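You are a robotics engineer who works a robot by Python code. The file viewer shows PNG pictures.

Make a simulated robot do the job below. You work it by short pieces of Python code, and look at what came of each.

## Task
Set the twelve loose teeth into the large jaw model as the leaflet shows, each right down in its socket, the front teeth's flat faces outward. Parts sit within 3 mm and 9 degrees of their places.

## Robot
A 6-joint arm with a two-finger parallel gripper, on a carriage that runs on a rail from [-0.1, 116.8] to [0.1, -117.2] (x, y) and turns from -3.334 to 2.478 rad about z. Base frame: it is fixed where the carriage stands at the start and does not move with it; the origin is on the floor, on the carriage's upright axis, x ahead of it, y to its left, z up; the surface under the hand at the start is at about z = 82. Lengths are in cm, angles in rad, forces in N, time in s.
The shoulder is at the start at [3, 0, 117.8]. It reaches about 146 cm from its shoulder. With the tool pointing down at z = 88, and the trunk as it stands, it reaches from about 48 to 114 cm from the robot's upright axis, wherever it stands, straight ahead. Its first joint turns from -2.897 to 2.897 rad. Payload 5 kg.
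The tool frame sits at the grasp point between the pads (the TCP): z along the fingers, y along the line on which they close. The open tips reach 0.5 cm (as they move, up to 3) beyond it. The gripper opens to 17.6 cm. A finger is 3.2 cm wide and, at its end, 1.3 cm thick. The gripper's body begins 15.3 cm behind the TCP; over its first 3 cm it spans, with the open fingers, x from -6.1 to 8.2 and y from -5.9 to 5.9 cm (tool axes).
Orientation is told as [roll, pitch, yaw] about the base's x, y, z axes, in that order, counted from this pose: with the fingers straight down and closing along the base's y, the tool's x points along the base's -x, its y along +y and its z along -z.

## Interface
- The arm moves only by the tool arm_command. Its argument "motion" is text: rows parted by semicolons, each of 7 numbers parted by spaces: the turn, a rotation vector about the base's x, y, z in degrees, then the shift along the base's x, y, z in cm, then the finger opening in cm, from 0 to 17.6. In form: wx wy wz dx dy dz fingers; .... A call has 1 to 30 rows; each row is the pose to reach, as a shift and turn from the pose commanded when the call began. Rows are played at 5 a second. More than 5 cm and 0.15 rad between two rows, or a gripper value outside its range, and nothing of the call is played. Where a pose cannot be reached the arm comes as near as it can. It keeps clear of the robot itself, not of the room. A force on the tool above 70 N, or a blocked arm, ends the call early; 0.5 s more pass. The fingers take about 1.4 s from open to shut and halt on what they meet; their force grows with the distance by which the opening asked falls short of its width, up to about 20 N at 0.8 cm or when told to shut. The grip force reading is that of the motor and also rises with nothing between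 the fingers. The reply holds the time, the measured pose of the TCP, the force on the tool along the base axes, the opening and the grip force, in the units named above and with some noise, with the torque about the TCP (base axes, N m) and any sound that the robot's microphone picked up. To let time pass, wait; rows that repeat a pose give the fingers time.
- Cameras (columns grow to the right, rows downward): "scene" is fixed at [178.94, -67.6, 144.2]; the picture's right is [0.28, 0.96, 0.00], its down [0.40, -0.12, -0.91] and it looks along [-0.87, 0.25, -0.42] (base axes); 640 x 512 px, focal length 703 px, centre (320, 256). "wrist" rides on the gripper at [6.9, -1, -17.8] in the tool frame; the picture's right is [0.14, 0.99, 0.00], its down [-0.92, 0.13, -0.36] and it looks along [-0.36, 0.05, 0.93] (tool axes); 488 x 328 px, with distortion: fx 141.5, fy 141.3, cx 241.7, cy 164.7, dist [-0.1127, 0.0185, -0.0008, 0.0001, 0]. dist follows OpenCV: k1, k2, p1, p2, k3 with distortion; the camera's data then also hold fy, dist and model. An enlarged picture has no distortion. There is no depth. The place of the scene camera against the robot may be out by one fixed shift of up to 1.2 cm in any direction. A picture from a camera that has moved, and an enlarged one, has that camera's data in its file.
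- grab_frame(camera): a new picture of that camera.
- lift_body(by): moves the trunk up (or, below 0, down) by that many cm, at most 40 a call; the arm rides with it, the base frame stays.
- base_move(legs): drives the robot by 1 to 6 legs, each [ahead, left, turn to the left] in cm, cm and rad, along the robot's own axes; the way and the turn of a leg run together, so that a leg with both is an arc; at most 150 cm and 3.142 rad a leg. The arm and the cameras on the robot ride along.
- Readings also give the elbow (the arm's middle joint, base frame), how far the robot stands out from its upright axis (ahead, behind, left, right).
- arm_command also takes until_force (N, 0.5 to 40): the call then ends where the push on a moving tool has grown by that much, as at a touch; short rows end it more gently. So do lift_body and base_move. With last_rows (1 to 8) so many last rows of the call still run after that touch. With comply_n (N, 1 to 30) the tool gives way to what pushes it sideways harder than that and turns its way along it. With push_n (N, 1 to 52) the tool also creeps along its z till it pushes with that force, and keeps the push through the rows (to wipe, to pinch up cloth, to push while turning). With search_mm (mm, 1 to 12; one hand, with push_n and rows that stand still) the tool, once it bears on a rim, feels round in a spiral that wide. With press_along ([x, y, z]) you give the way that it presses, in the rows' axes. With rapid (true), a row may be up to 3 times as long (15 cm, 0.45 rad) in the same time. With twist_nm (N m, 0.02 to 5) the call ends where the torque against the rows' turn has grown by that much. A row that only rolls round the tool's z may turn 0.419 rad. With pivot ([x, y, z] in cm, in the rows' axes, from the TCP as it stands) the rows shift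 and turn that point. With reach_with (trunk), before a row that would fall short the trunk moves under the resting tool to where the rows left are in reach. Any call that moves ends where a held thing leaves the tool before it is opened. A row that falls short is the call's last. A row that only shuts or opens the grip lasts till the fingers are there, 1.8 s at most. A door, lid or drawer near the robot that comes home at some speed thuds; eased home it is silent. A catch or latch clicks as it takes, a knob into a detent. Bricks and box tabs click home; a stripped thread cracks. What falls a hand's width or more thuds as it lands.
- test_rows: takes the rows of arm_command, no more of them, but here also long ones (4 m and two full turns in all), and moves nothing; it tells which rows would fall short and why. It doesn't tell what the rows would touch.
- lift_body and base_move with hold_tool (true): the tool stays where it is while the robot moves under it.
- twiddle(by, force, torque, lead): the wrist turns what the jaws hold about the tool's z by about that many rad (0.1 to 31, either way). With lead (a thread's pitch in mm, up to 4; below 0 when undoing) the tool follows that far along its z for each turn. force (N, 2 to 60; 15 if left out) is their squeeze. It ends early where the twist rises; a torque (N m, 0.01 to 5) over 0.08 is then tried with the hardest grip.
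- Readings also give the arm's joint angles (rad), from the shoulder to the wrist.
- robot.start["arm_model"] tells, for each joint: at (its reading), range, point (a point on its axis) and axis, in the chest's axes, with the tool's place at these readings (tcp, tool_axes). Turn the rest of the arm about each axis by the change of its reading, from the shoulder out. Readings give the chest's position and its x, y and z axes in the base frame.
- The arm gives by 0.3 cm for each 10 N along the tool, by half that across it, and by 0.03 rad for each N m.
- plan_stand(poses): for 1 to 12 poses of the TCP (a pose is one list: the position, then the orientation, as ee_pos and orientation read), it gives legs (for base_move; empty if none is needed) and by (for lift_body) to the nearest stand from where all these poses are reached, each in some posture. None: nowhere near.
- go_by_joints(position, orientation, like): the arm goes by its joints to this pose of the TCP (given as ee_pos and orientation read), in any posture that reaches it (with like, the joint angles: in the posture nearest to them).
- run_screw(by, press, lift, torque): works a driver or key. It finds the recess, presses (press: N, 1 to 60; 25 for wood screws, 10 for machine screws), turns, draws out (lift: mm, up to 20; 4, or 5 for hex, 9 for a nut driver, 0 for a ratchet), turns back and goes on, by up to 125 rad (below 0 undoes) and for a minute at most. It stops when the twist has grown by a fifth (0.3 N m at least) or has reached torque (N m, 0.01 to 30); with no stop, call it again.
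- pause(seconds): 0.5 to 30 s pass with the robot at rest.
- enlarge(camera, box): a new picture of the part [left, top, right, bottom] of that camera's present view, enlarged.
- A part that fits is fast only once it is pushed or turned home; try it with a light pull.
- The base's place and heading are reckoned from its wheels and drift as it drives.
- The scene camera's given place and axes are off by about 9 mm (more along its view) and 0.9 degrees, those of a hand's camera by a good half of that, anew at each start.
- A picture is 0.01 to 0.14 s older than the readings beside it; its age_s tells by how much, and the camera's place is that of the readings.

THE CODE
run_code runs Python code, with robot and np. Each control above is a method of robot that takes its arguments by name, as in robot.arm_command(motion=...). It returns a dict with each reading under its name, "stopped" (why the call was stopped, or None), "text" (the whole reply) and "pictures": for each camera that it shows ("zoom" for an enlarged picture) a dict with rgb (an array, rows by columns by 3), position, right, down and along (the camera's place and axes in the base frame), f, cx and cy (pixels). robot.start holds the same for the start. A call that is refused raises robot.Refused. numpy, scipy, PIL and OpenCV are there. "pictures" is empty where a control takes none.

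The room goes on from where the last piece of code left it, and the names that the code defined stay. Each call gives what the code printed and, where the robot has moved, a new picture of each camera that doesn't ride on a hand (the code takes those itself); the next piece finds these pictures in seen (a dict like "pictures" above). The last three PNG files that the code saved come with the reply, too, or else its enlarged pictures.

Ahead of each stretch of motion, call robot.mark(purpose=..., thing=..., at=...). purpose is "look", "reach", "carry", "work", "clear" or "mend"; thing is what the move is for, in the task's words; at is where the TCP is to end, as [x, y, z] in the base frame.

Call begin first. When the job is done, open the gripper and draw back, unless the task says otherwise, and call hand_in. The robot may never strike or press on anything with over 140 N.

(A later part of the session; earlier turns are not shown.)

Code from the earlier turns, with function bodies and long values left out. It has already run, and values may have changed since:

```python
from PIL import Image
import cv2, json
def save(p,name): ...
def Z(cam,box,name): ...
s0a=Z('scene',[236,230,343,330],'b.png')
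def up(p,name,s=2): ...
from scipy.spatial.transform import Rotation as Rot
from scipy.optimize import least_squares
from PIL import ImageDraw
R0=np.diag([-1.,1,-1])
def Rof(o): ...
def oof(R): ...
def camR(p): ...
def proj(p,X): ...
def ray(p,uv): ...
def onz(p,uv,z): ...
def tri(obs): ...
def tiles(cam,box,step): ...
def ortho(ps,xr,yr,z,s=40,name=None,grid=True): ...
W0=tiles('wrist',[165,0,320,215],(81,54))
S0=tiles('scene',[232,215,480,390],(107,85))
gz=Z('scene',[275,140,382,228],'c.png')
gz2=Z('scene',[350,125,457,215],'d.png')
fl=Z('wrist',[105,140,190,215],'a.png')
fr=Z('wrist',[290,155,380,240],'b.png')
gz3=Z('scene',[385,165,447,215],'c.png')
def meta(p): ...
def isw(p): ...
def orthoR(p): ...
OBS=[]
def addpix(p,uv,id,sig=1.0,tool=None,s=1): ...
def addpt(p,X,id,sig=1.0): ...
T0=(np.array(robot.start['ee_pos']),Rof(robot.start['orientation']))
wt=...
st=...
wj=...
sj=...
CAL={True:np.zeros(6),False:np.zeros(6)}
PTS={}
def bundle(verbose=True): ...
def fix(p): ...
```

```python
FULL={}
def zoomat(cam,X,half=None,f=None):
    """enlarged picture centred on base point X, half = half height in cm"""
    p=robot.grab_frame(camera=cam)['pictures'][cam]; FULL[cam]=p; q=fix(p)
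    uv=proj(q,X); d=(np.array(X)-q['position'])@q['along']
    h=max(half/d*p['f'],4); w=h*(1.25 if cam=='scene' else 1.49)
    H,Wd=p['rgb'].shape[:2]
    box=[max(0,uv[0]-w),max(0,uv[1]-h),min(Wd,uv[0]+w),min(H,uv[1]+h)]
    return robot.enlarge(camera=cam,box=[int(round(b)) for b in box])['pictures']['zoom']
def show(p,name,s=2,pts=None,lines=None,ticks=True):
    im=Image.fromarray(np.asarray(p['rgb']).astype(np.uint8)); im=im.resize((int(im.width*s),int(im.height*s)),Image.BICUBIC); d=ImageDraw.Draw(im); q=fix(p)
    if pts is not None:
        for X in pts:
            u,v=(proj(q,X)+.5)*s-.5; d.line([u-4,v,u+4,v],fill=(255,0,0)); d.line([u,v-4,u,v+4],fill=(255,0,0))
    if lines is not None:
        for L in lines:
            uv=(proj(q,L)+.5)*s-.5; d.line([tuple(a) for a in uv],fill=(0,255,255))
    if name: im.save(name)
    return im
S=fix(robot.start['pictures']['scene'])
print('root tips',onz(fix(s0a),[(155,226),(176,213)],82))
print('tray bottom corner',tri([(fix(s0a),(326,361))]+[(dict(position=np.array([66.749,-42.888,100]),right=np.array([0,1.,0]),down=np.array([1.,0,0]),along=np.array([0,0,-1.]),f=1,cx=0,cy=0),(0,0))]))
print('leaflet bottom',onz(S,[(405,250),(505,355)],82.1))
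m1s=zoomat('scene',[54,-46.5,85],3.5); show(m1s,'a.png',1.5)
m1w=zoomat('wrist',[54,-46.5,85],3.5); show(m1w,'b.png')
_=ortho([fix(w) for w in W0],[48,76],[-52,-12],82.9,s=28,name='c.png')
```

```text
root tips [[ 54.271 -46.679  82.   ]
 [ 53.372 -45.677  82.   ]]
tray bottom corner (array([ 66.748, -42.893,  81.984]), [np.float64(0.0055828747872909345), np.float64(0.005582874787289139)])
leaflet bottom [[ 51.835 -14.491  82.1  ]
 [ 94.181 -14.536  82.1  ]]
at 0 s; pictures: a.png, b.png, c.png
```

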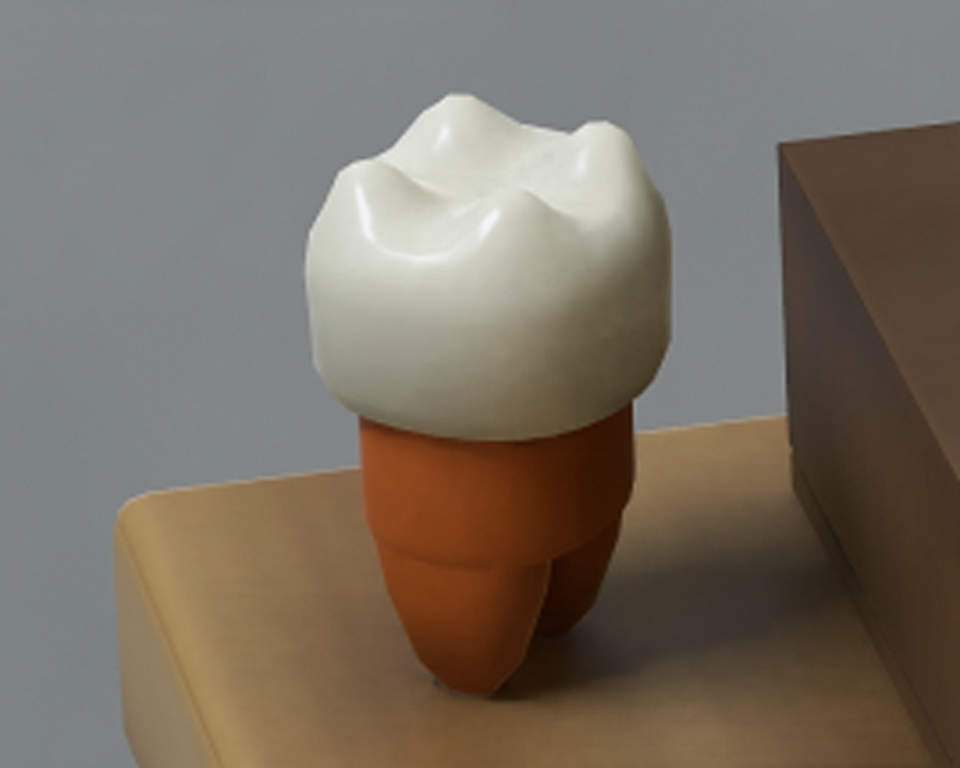

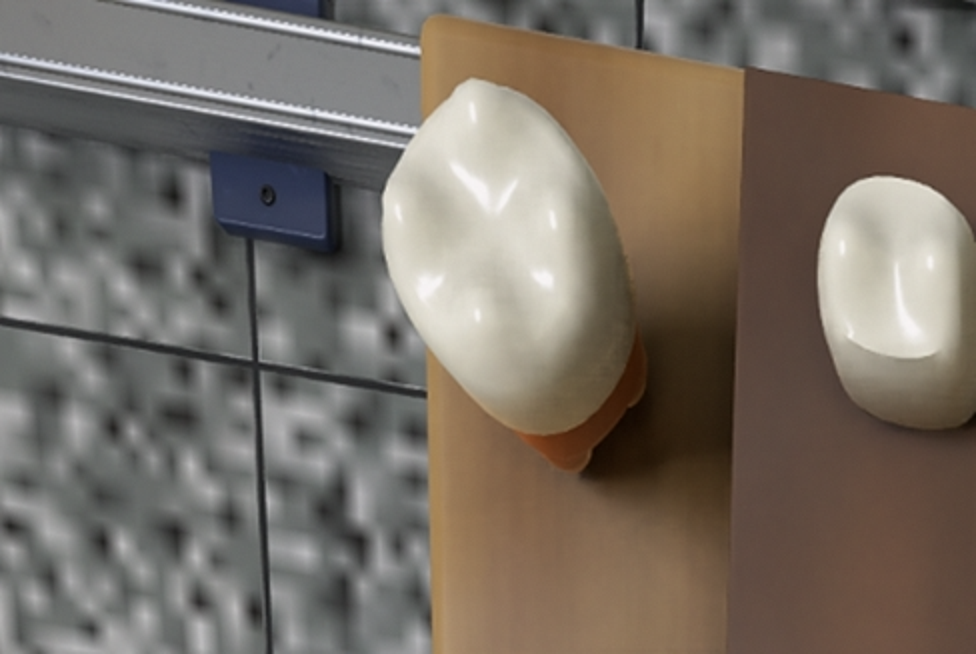

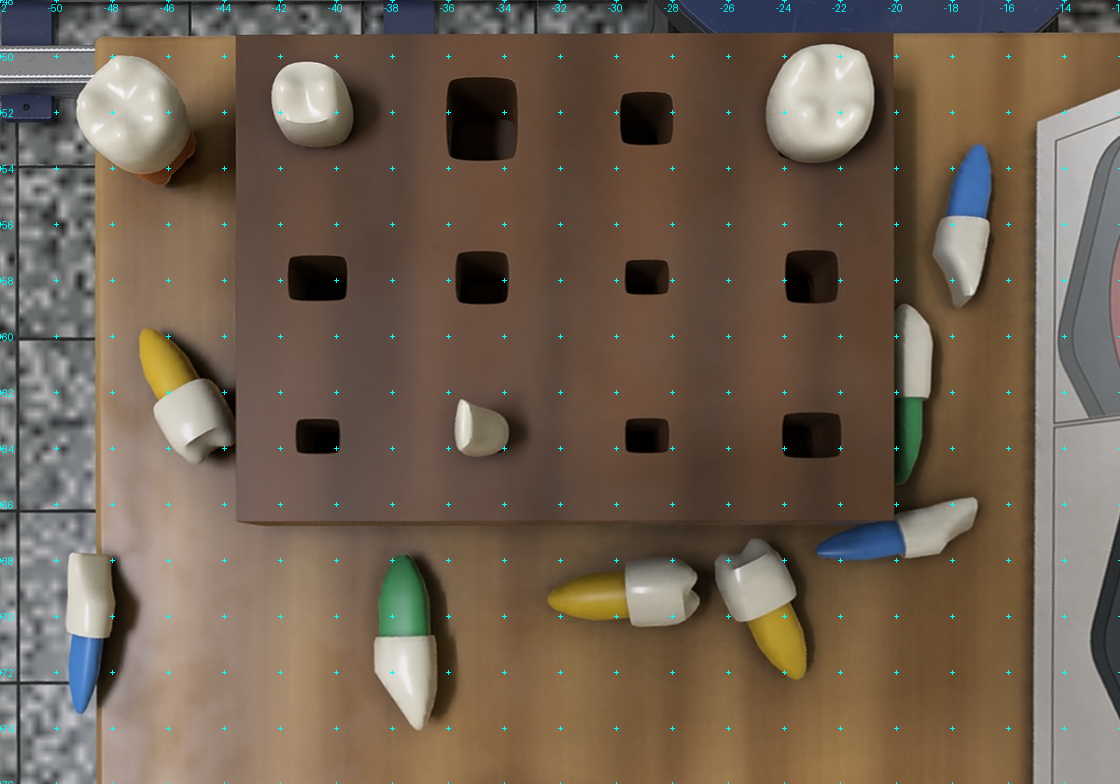

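```python
def px(uv,s): return (np.array(uv,float)+.5)/s-.5
print(tri([(fix(m1s),px((458,96),1.5)),(fix(m1w),px((470,82),2))]))
print(tri([(fix(m1s),px((357,162),1.5)),(fix(m1w),px((388,192),2))]))
c=onz(fix(m1s),px([(458,96),(602,122),(524,193),(357,162)],1.5),87.2);print(c,c.mean(0))
print(np.linalg.norm(c-np.roll(c,1,0),axis=1)); d=(c[2]+c[3]-c[0]-c[1]);print(np.degrees(np.arctan2(d[1],d[0])));d=(c[2]+c[1]-c[0]-c[3]);print(np.degrees(np.arctan2(d[1],d[0])))
# leaflet top corners on planes x=51.8, 94.2
for uv,x in [((481,122),51.8),((614,187),94.2)]:
    d=ray(S,uv); print(S['position']+d*(x-S['position'][0])/d[0])
m2s=zoomat('scene',[53.4,-23.8,86.5],2.5); show(m2s,'a.png',1.5)
p1s=zoomat('scene',[53.4,-40.2,86.5],2.5); show(p1s,'b.png',1.5)
p=Z('scene',[472,255,536,332],'c.png'); up(p,'c.png')
```

```text
(array([ 52.135, -46.248,  87.028]), [np.float64(0.045530982201171806), np.float64(0.04553098220116388)])
(array([ 53.45 , -47.419,  87.063]), [np.float64(0.024387031123966355), np.float64(0.024387031123952064)])
[[ 52.585 -46.287  87.2  ]
 [ 53.538 -45.13   87.2  ]
 [ 54.896 -46.126  87.2  ]
 [ 53.79  -47.455  87.2  ]] [ 53.702 -46.249  87.2  ]
[1.678 1.498 1.684 1.729]
-40.16598239959249
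50.35502220234917
[ 51.8     0.622 108.376]
[ 94.2     0.301 108.701]
at 0 s; pictures: a.png, b.png, c.png
```

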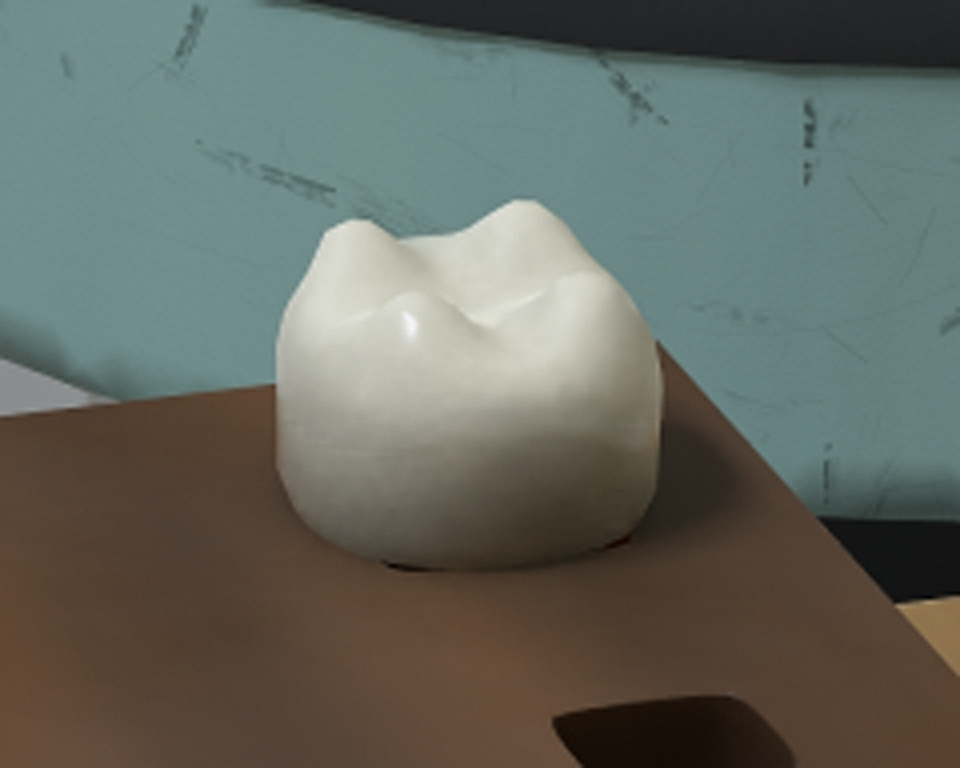

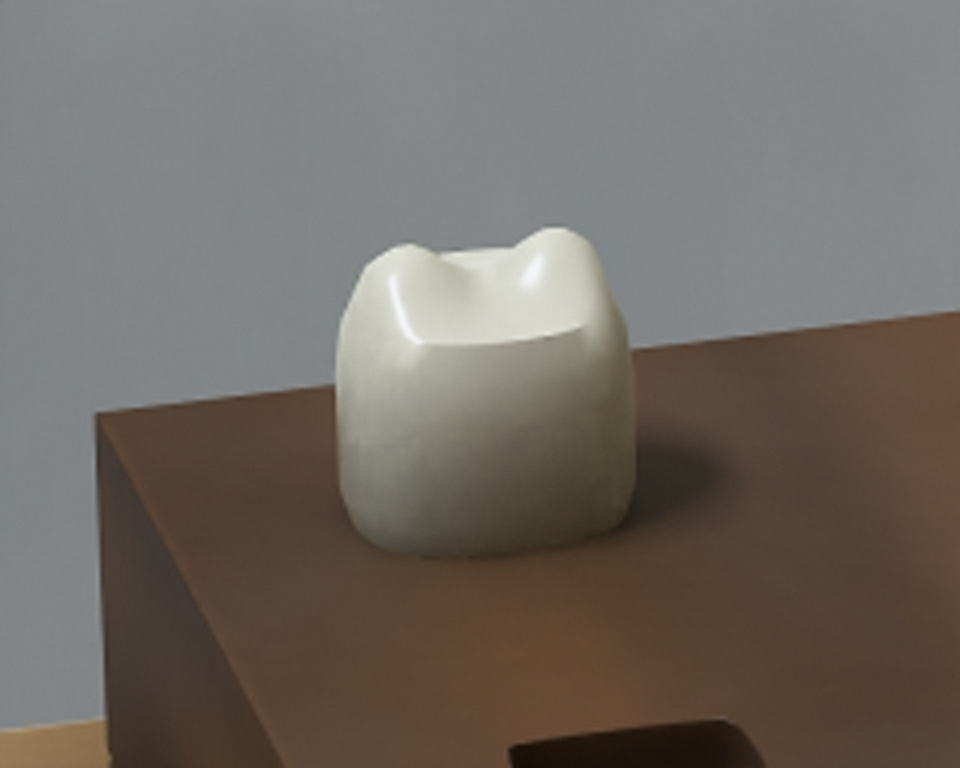

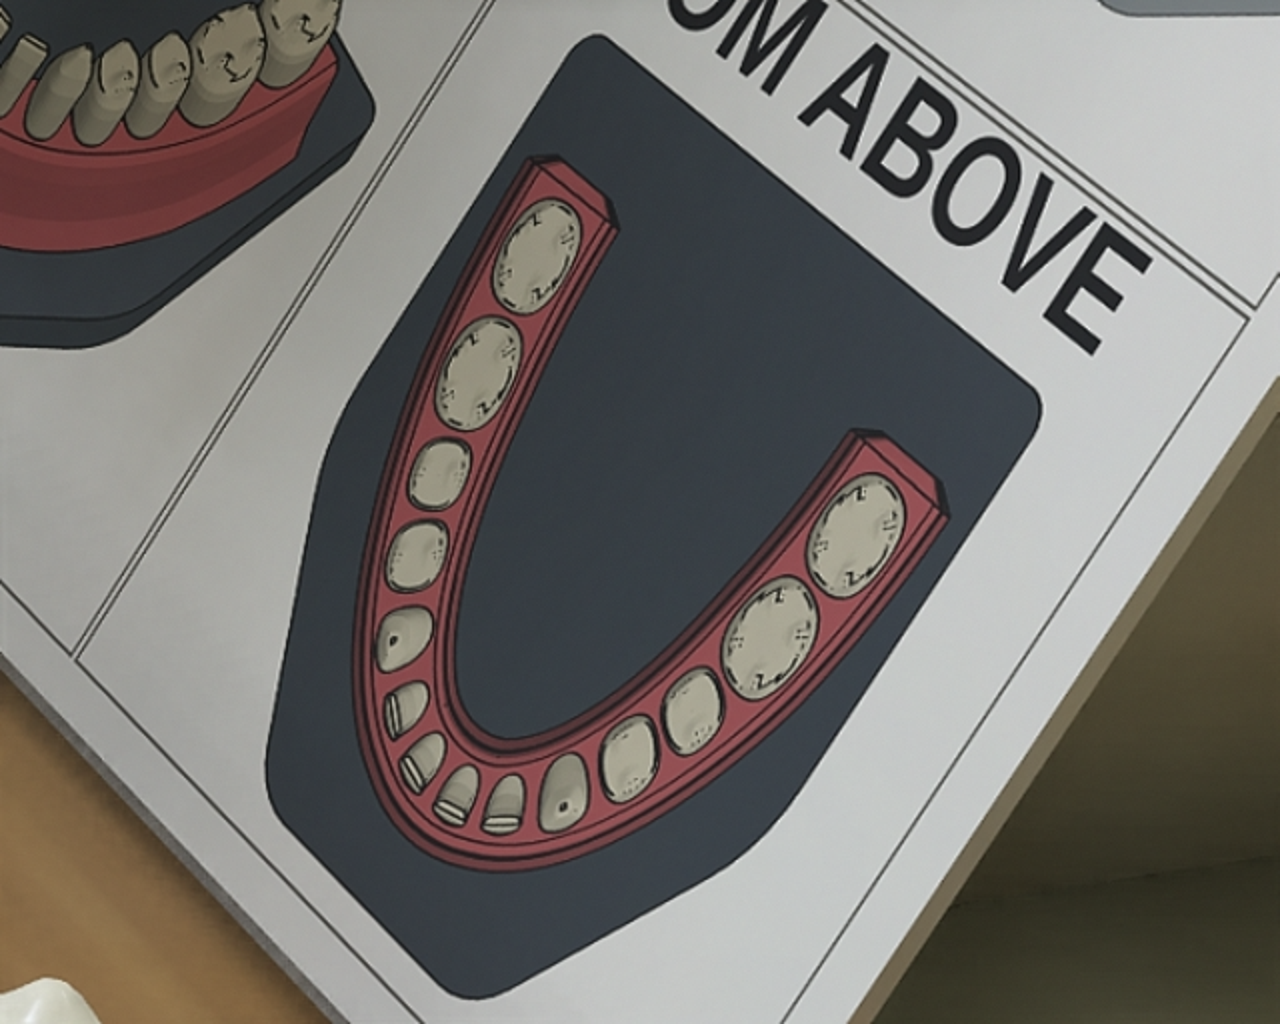

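```python
from scipy.spatial.transform import Slerp
from scipy.ndimage import gaussian_filter1d
ST=dict(p=T0[0].copy(),R=T0[1].copy(),g=17.6,mp=T0[0].copy(),mR=T0[1].copy(),r=robot.start)
def Rz(d): return Rot.from_euler('z',d,degrees=True).as_matrix()
def Rdown(yaw): return Rz(yaw)@R0
def upd(r,show_=True):
    ST['mp']=np.array(r['ee_pos']);ST['mR']=Rof(r['orientation']);ST['r']=r
    if show_:
        print('t',r['time_s'],'stop',r['stopped'],'pos',r['ee_pos'],'err',ST['mp']-ST['p'],np.degrees(Rot.from_matrix(ST['mR']@ST['R'].T).as_rotvec()),'F',r['ft_force'],'g',r['grip_width'],r['gripper_force'],'q',r['joint angles'])
        ex=[k for k in r if k not in robot.start]
        if ex: print({k:r[k] for k in ex})
def path(wps,vmax=3.6,wmax=0.12,blend=0.0,start=None):
    """wps: list of (p,R,g). returns list of (p,R,g) rows, eased, corners rounded by blend (rows)"""
    P=[start or (ST['p'],ST['R'],ST['g'])]
    for w in wps: P.append((np.array(w[0],float) if w[0] is not None else P[-1][0], w[1] if w[1] is not None else P[-1][1], w[2] if w[2] is not None else P[-1][2]))
    L=[max(np.linalg.norm(b[0]-a[0])/vmax,Rot.from_matrix(b[1]@a[1].T).magnitude()/wmax,abs(b[2]-a[2])/2.5,1e-3) for a,b in zip(P,P[1:])]
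    T=np.r_[0,np.cumsum(L)];N=600;ts=np.linspace(0,T[-1],N)
    pp=np.stack([np.interp(ts,T,[a[0][i] for a in P]) for i in range(3)],1);gg=np.interp(ts,T,[a[2] for a in P])
    qq=Slerp(T,Rot.from_matrix([a[1] for a in P]))(np.clip(ts,0,T[-1])).as_quat()
    for i in range(1,N):
        if qq[i]@qq[i-1]<0: qq[i]*=-1
    if blend>0:
        def sm(a):
            e=np.concatenate([2*a[0]-a[:0:-1],a,2*a[-1]-a[-2::-1]]); return gaussian_filter1d(e,blend/T[-1]*N,axis=0,truncate=3)[N-1:2*N-1]
        pp=sm(pp);qq=sm(qq)
    n=int(np.ceil(T[-1]))+(2 if T[-1]>1.5 else 1 if T[-1]>0.5 else 0)
    w=np.minimum(1,np.minimum(np.arange(n)+1,n-np.arange(n))/3.0);u=np.cumsum(w)/w.sum()
    idx=np.round(u*(N-1)).astype(int)
    return [(pp[i],Rot.from_quat(qq[i]).as_matrix(),gg[i]) for i in idx]
def rowtxt(rows):
    return '; '.join(' '.join('%.3f'%v for v in np.r_[np.degrees(Rot.from_matrix(R@ST['R'].T).as_rotvec()),p-ST['p'],g]) for p,R,g in rows)
def play(rows,**kw):
    for i in range(0,len(rows),30):
        ch=rows[i:i+30]; r=robot.arm_command(motion=rowtxt(ch),**kw)
        ST['p'],ST['R'],ST['g']=ch[-1][0].copy(),ch[-1][1].copy(),ch[-1][2]; upd(r)
        if r['stopped']:
            ST['p'],ST['R']=ST['mp'].copy(),ST['mR'].copy(); break
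    return r
def go(wps,vmax=3.6,wmax=0.12,blend=0.0,**kw): return play(path(wps,vmax,wmax,blend),**kw)
tgt=[53.5,-46.2,93.5]
robot.mark(purpose='reach',thing='molar standing on the table',at=tgt)
r=go([(tgt,Rdown(-41),4.6)])
print(r['text'])
wa=robot.grab_frame(camera='wrist')['pictures']['wrist']; up(wa,'a.png')
m1w2=zoomat('wrist',[53.5,-46.2,88],4.5); show(m1w2,'b.png')
m1s2=zoomat('scene',[53.5,-46.2,94],9); show(m1s2,'c.png')
```

```text
t 2.4 stop None pos [53.62, -46.5, 93.54] err [ 0.12 -0.3   0.04] [ 0.006 -0.081 -0.138] F [0.3, -0.7, 0.7] g 4.58 0.0 q [0.744, 0.654, 0.0, 2.009, 0.005, 0.478, -0.03]
{"joints allow a turn about the tool's z of": [2.967, -2.967]}
time_s: 2.4
ee_pos: [53.62, -46.5, 93.54]
orientation: [0.001, -0.001, -0.718]
ft_force: [0.3, -0.7, 0.7]
ft_torque: [0.08, -0.01, -0.03]
grip_width: 4.58
gripper_force: 0.0
joint angles: [0.744, 0.654, 0.0, 2.009, 0.005, 0.478, -0.03]
elbow: [34.68, -29.01, 166.52]
joints allow a turn about the tool's z of: [2.967, -2.967]
trunk travel left (down, up): [-14.5, 20.5]
robot x, y, heading: [0.3, 0.12, -0.003]
stands out: [60.8, 24.7, 139.8, 140.2]
chest position: [-0.06, 0.01, 117.83]
chest axes: [[1.0, 0.0, 0.0], [0.0, 1.0, 0.0001], [0.0, -0.0001, 1.0]]
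at 2 s; pictures: scene, a.png, b.png, c.png
```

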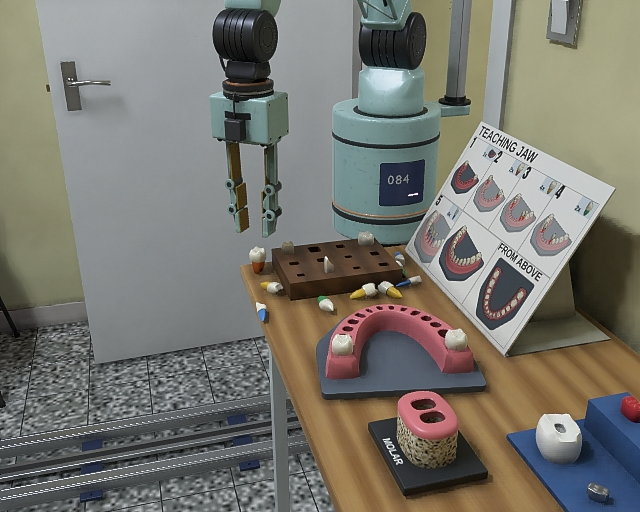

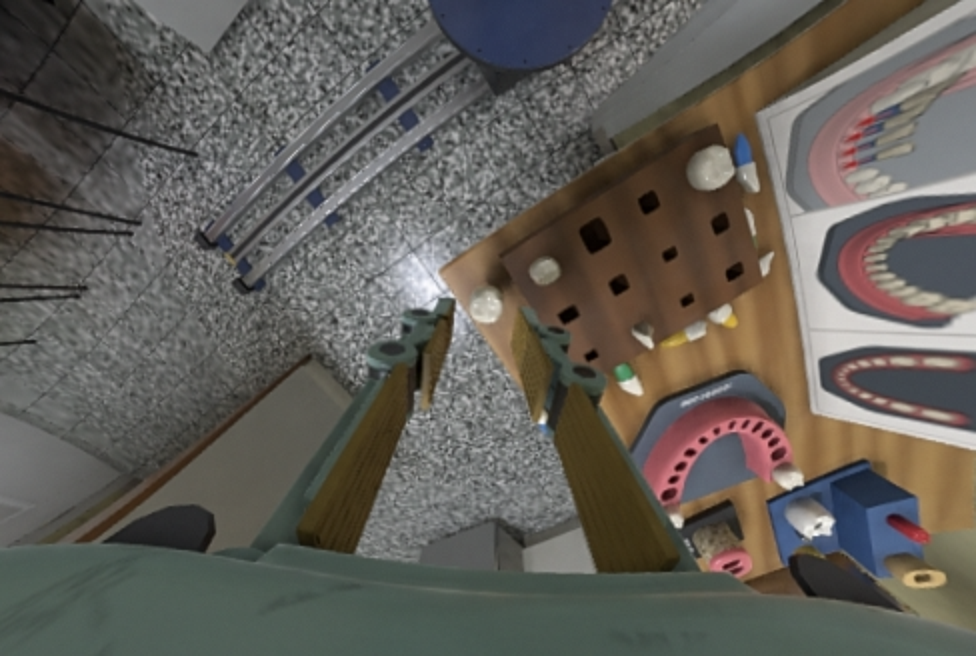

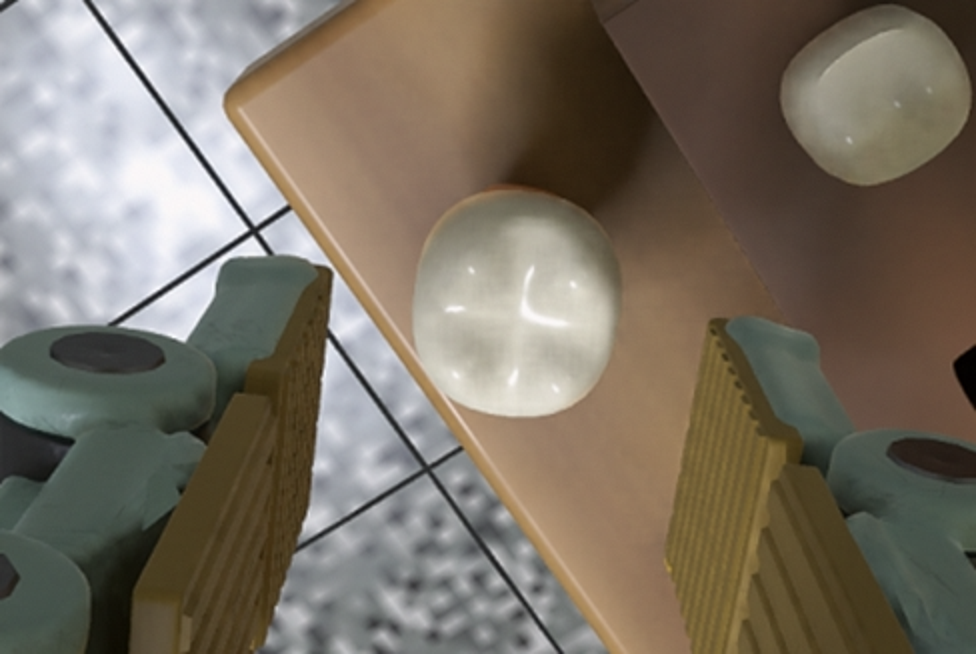

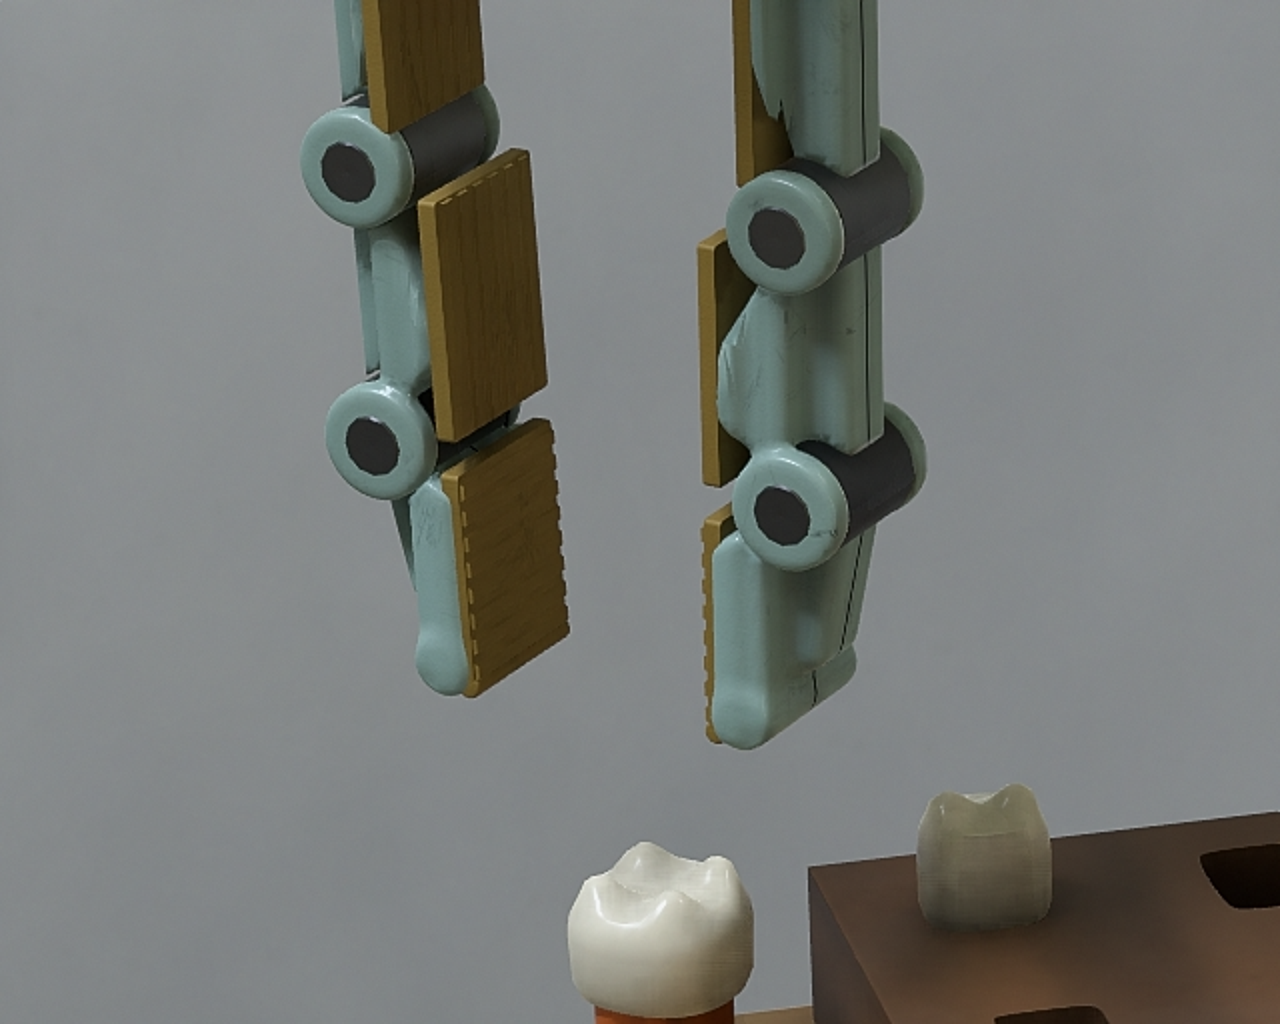

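```python
print((W0[0]['position']-T0[0])@T0[1], (wa['position']-ST['mp'])@ST['mR'])
print(T0[1].T@camR(W0[0]));print(ST['mR'].T@camR(wa))
for i in range(4):
    r=robot.grab_frame(camera='wrist'); print(r['pictures']['wrist']['position'],r['pictures']['wrist']['along'],r['text'])
W1=tiles('wrist',[245,55,420,250],(81,54))
_=ortho([fix(w) for w in W1],[48,70],[-46,-18],85.46,s=36,name='a.png')
_=ortho([fix(w) for w in W1],[78,100],[-44,-20],86.6,s=40,name='b.png')
_=ortho([fix(w) for w in W0],[78,100],[-44,-20],86.6,s=40,name='c.png')
```

```text
[  6.829  -1.189 -17.731] [  6.823  -0.952 -17.828]
[[ 0.139 -0.923 -0.359]
 [ 0.99   0.13   0.048]
 [ 0.002 -0.362  0.932]]
[[ 0.138 -0.924 -0.357]
 [ 0.99   0.128  0.053]
 [-0.004 -0.36   0.933]]
[ 47.83 -42.73 111.36] [ 0.305 -0.194 -0.932] taken
[ 47.83 -42.73 111.36] [ 0.305 -0.194 -0.932] taken
[ 47.83 -42.73 111.36] [ 0.305 -0.194 -0.932] taken
[ 47.83 -42.73 111.36] [ 0.305 -0.194 -0.932] taken
at 2 s; pictures: a.png, b.png, c.png
```

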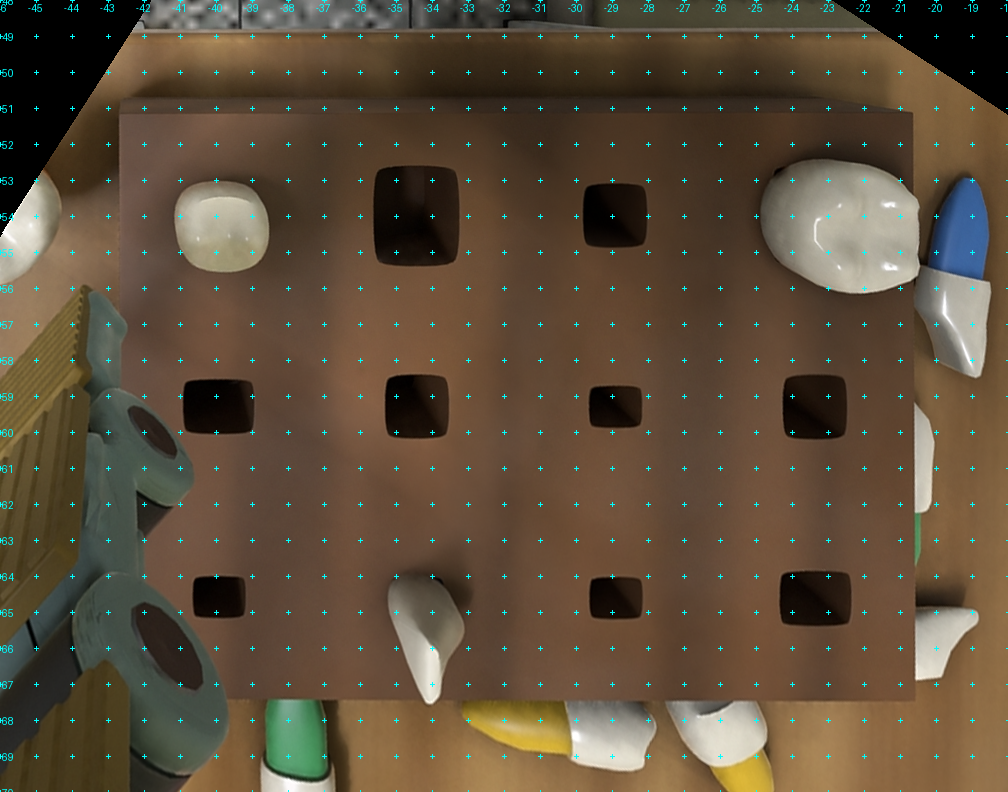

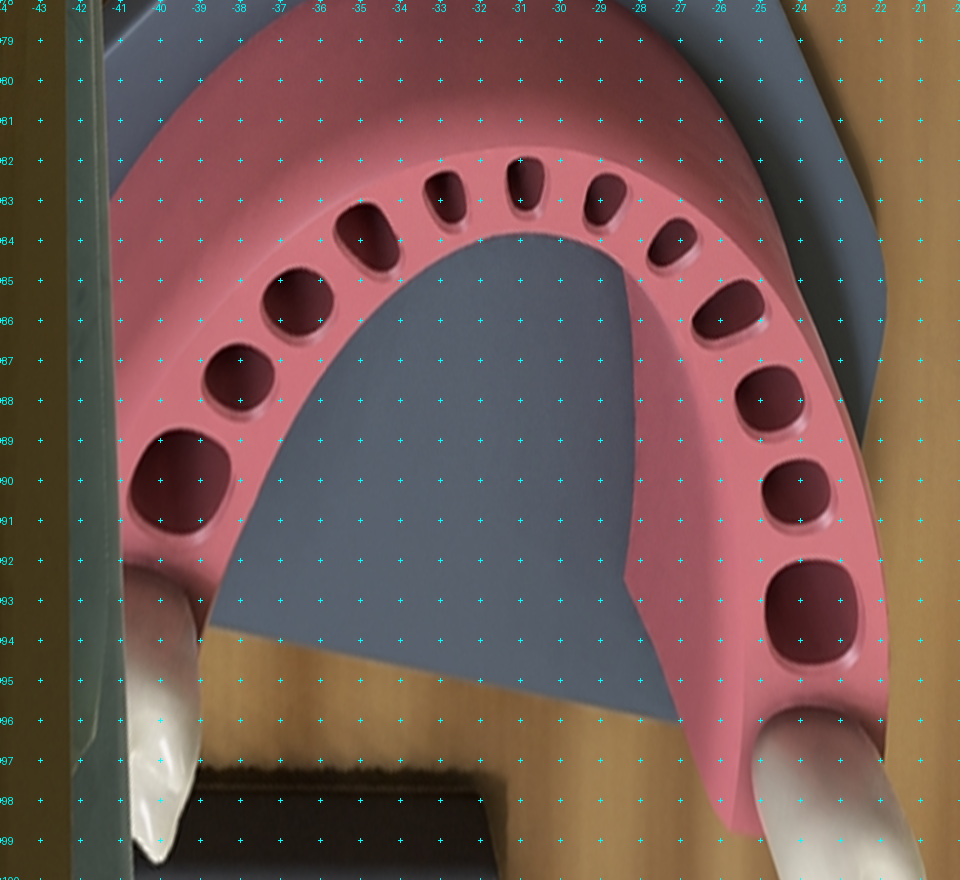

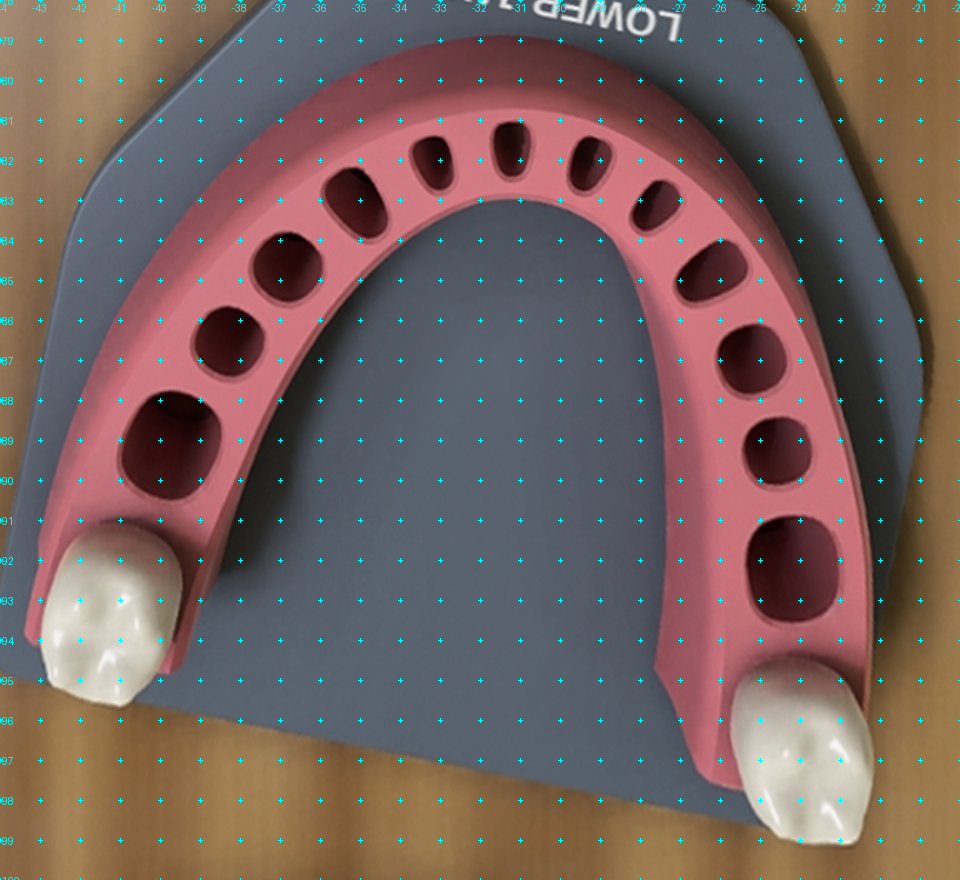

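```python
for i in range(4):
    r=robot.pause(seconds=0.5); p=robot.grab_frame(camera='wrist')['pictures']['wrist']
    print(r['ee_pos'],r['orientation'],r['joint angles'],r['chest position'],r['ft_force'],p['position'],p['along'],p['right'])
```

```text
[53.66, -46.47, 93.57] [-0.004, 0.002, -0.715] [0.738, 0.654, 0.0, 2.007, -0.009, 0.482, -0.016] [-0.06, 0.02, 117.83] [-0.6, -0.2, 0.3] [ 47.87 -42.61 111.27] [ 0.299 -0.199 -0.933] [ 0.546  0.838 -0.004]
[53.66, -46.47, 93.58] [-0.006, 0.002, -0.715] [0.738, 0.654, 0.0, 2.007, -0.009, 0.482, -0.014] [-0.06, 0.02, 117.83] [-0.5, 0.3, -0.1] [ 47.88 -42.6  111.27] [ 0.299 -0.199 -0.933] [ 0.545  0.838 -0.004]
[53.66, -46.47, 93.58] [-0.006, 0.002, -0.715] [0.738, 0.654, 0.0, 2.007, -0.009, 0.482, -0.014] [-0.06, 0.02, 117.83] [0.5, -0.4, 0.4] [ 47.88 -42.6  111.27] [ 0.299 -0.199 -0.933] [ 0.546  0.838 -0.004]
[53.66, -46.47, 93.58] [-0.006, 0.002, -0.715] [0.738, 0.654, 0.0, 2.007, -0.009, 0.482, -0.014] [-0.06, 0.02, 117.83] [0.5, 0.8, -0.5] [ 47.88 -42.6  111.27] [ 0.299 -0.199 -0.933] [ 0.546  0.838 -0.004]
at 4 s; pictures: scene
```

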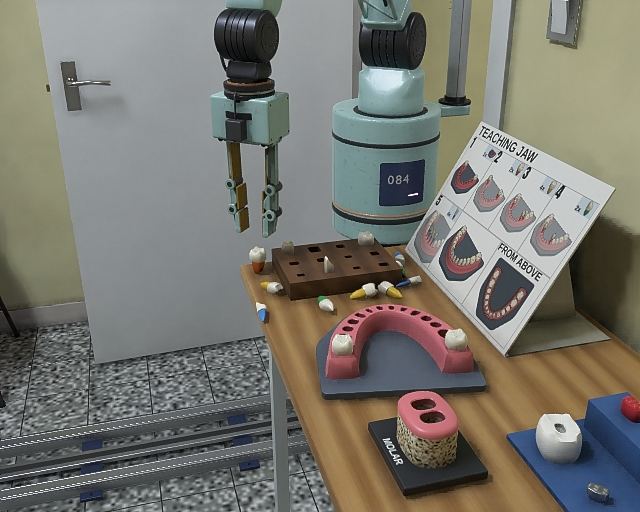

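```python
upd(r)
wa=robot.grab_frame(camera='wrist')['pictures']['wrist']
XR=Rot.from_matrix([T0[1].T@orthoR(W0[0]),ST['mR'].T@orthoR(wa)]).mean().as_matrix(); Xt=np.array([6.87,-1.02,-17.77])
def toolfromcam(p):
    R=orthoR(p)@XR.T; return p['position']-R@Xt,R
from scipy import ndimage as ndi
def blob(ps,X,half=1.7,s=30):
    im=ortho(ps,[X[0]-half,X[0]+half],[X[1]-half,X[1]+half],X[2],s=s).astype(np.float32)
    g=cv2.GaussianBlur(im[...,0],(0,0),1.0)
    if (im.sum(2)==0).mean()>0.02: return None
    n=g.shape[0];c=n//2
    bg=np.percentile(g,75); 
    th=bg*0.72
    m=g<th; m=ndi.binary_opening(m,iterations=2); lab,k=ndi.label(m)
    if k==0: return None
    best=None
    for i in range(1,k+1):
        mm=ndi.binary_fill_holes(lab==i)
        if mm[0].any() or mm[-1].any() or mm[:,0].any() or mm[:,-1].any() or mm.sum()<0.5*s*s: continue
        cy,cx=ndi.center_of_mass(mm); dd=np.hypot(cy-c,cx-c)
        if best is None or dd<best[0]: best=(dd,cy,cx,mm)
    if best is None: return None
    _,cy,cx,mm=best; vis=im.astype(np.uint8).copy(); vis[mm^ndi.binary_erosion(mm)]=(0,255,0)
    return np.array([X[0]-half+cy/s,X[1]-half+cx/s,X[2]]),mm.sum()/s/s,vis
PTS['h22']=np.array([58.65,-34.74,85.46]);PTS['LM']=np.array([89.15,-39.72,86.6]);PTS['RM']=np.array([92.25,-24.15,86.6])
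HOLES=['h12','h13','h21','h22','h23','h24','h31','h33','h34'];SOCK=['LM','LP2','LP1','LC','LI2','LI1','RI1','RI2','RC','RP1','RP2','RM']
W1=tiles('wrist',[245,55,420,250],(81,54))
def sheet(ims,name,n=11):
    h=max(i.shape[0] for i in ims);w=max(i.shape[1] for i in ims)
    A=np.zeros((h*((len(ims)+n-1)//n),w*n,3),np.uint8)
    for k,i in enumerate(ims): A[k//n*h:k//n*h+i.shape[0],k%n*w:k%n*w+i.shape[1]]=i
    Image.fromarray(A).save(name)
BL={};ims=[]
for nm,ps,off in [('W0',W0,0),('W1',W1,np.array([.6,.3,0])),('S0',S0,0)]:
    fs=[fix(w) for w in ps];BL[nm]={}
    for k in HOLES+SOCK:
        b=blob(fs,PTS[k]+off,half=1.9)
        if b is None: ims.append(np.zeros((10,10,3),np.uint8)); continue
        c=(b[0]-fs[0]['position'])@camR(fs[0]); BL[nm][k]=(c[:2]/c[2],b[1]); ims.append(b[2])
    ims.append(np.zeros((10,10,3),np.uint8))
    print(nm,{k:round(v[1],2) for k,v in BL[nm].items()})
sheet(ims,'a.png')
f1w=zoomat('wrist',ST['mp']+[0,0,0.5],4.8); show(f1w,'b.png',2.5)
f1s=zoomat('scene',ST['mp']+[0,0,2],6); show(f1s,'c.png')
```

```text
t 4.4 stop None pos [53.66, -46.47, 93.58] err [ 0.16 -0.27  0.08] [-0.184  0.312  0.034] F [0.5, 0.8, -0.5] g 4.58 0.0 q [0.738, 0.654, 0.0, 2.007, -0.009, 0.482, -0.014]
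{'mean force': [-0.05, -0.32, 0.56]}
W0 {'h12': np.float64(6.26), 'h13': np.float64(2.96), 'h21': np.float64(2.91), 'h22': np.float64(3.01), 'h23': np.float64(1.64), 'h24': np.float64(3.05), 'h31': np.float64(1.7), 'h33': np.float64(1.65), 'h34': np.float64(2.93), 'LM': np.float64(5.44), 'LP2': np.float64(2.49), 'LP1': np.float64(2.49), 'LC': np.float64(2.1), 'LI2': np.float64(1.18), 'LI1': np.float64(1.16), 'RI1': np.float64(1.17), 'RI2': np.float64(1.16), 'RC': np.float64(2.04), 'RP1': np.float64(2.51), 'RP2': np.float64(2.45), 'RM': np.float64(5.36)}
W1 {'h12': np.float64(6.36), 'h13': np.float64(3.02), 'h21': np.float64(2.89), 'h22': np.float64(2.99), 'h23': np.float64(1.65), 'h24': np.float64(3.09), 'h31': np.float64(1.65), 'h33': np.float64(1.67), 'h34': np.float64(2.95), 'LM': np.float64(5.17), 'LP2': np.float64(2.42), 'LP1': np.float64(2.39), 'LC': np.float64(2.05), 'LI2': np.float64(1.1), 'LI1': np.float64(1.1), 'RI1': np.float64(1.08), 'RI2': np.float64(1.05), 'RC': np.float64(1.9), 'RP1': np.float64(2.32), 'RP2': np.float64(2.31), 'RM': np.float64(5.18)}
S0 {'h12': np.float64(6.2), 'h13': np.float64(2.9), 'h21': np.float64(2.82), 'h22': np.float64(2.47), 'h23': np.float64(1.61), 'h24': np.float64(3.0), 'h31': np.float64(1.66), 'h33': np.float64(1.6), 'h34': np.float64(2.88), 'LP2': np.float64(2.3), 'LP1': np.float64(2.29), 'LC': np.float64(1.85), 'LI2': np.float64(1.01), 'LI1': np.float64(1.03), 'RI1': np.float64(1.05), 'RI2': np.float64(1.06), 'RC': np.float64(1.89), 'RP1': np.float64(2.3), 'RP2': np.float64(2.29), 'RM': np.float64(2.82)}
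at 4 s; pictures: a.png, b.png, c.png
```

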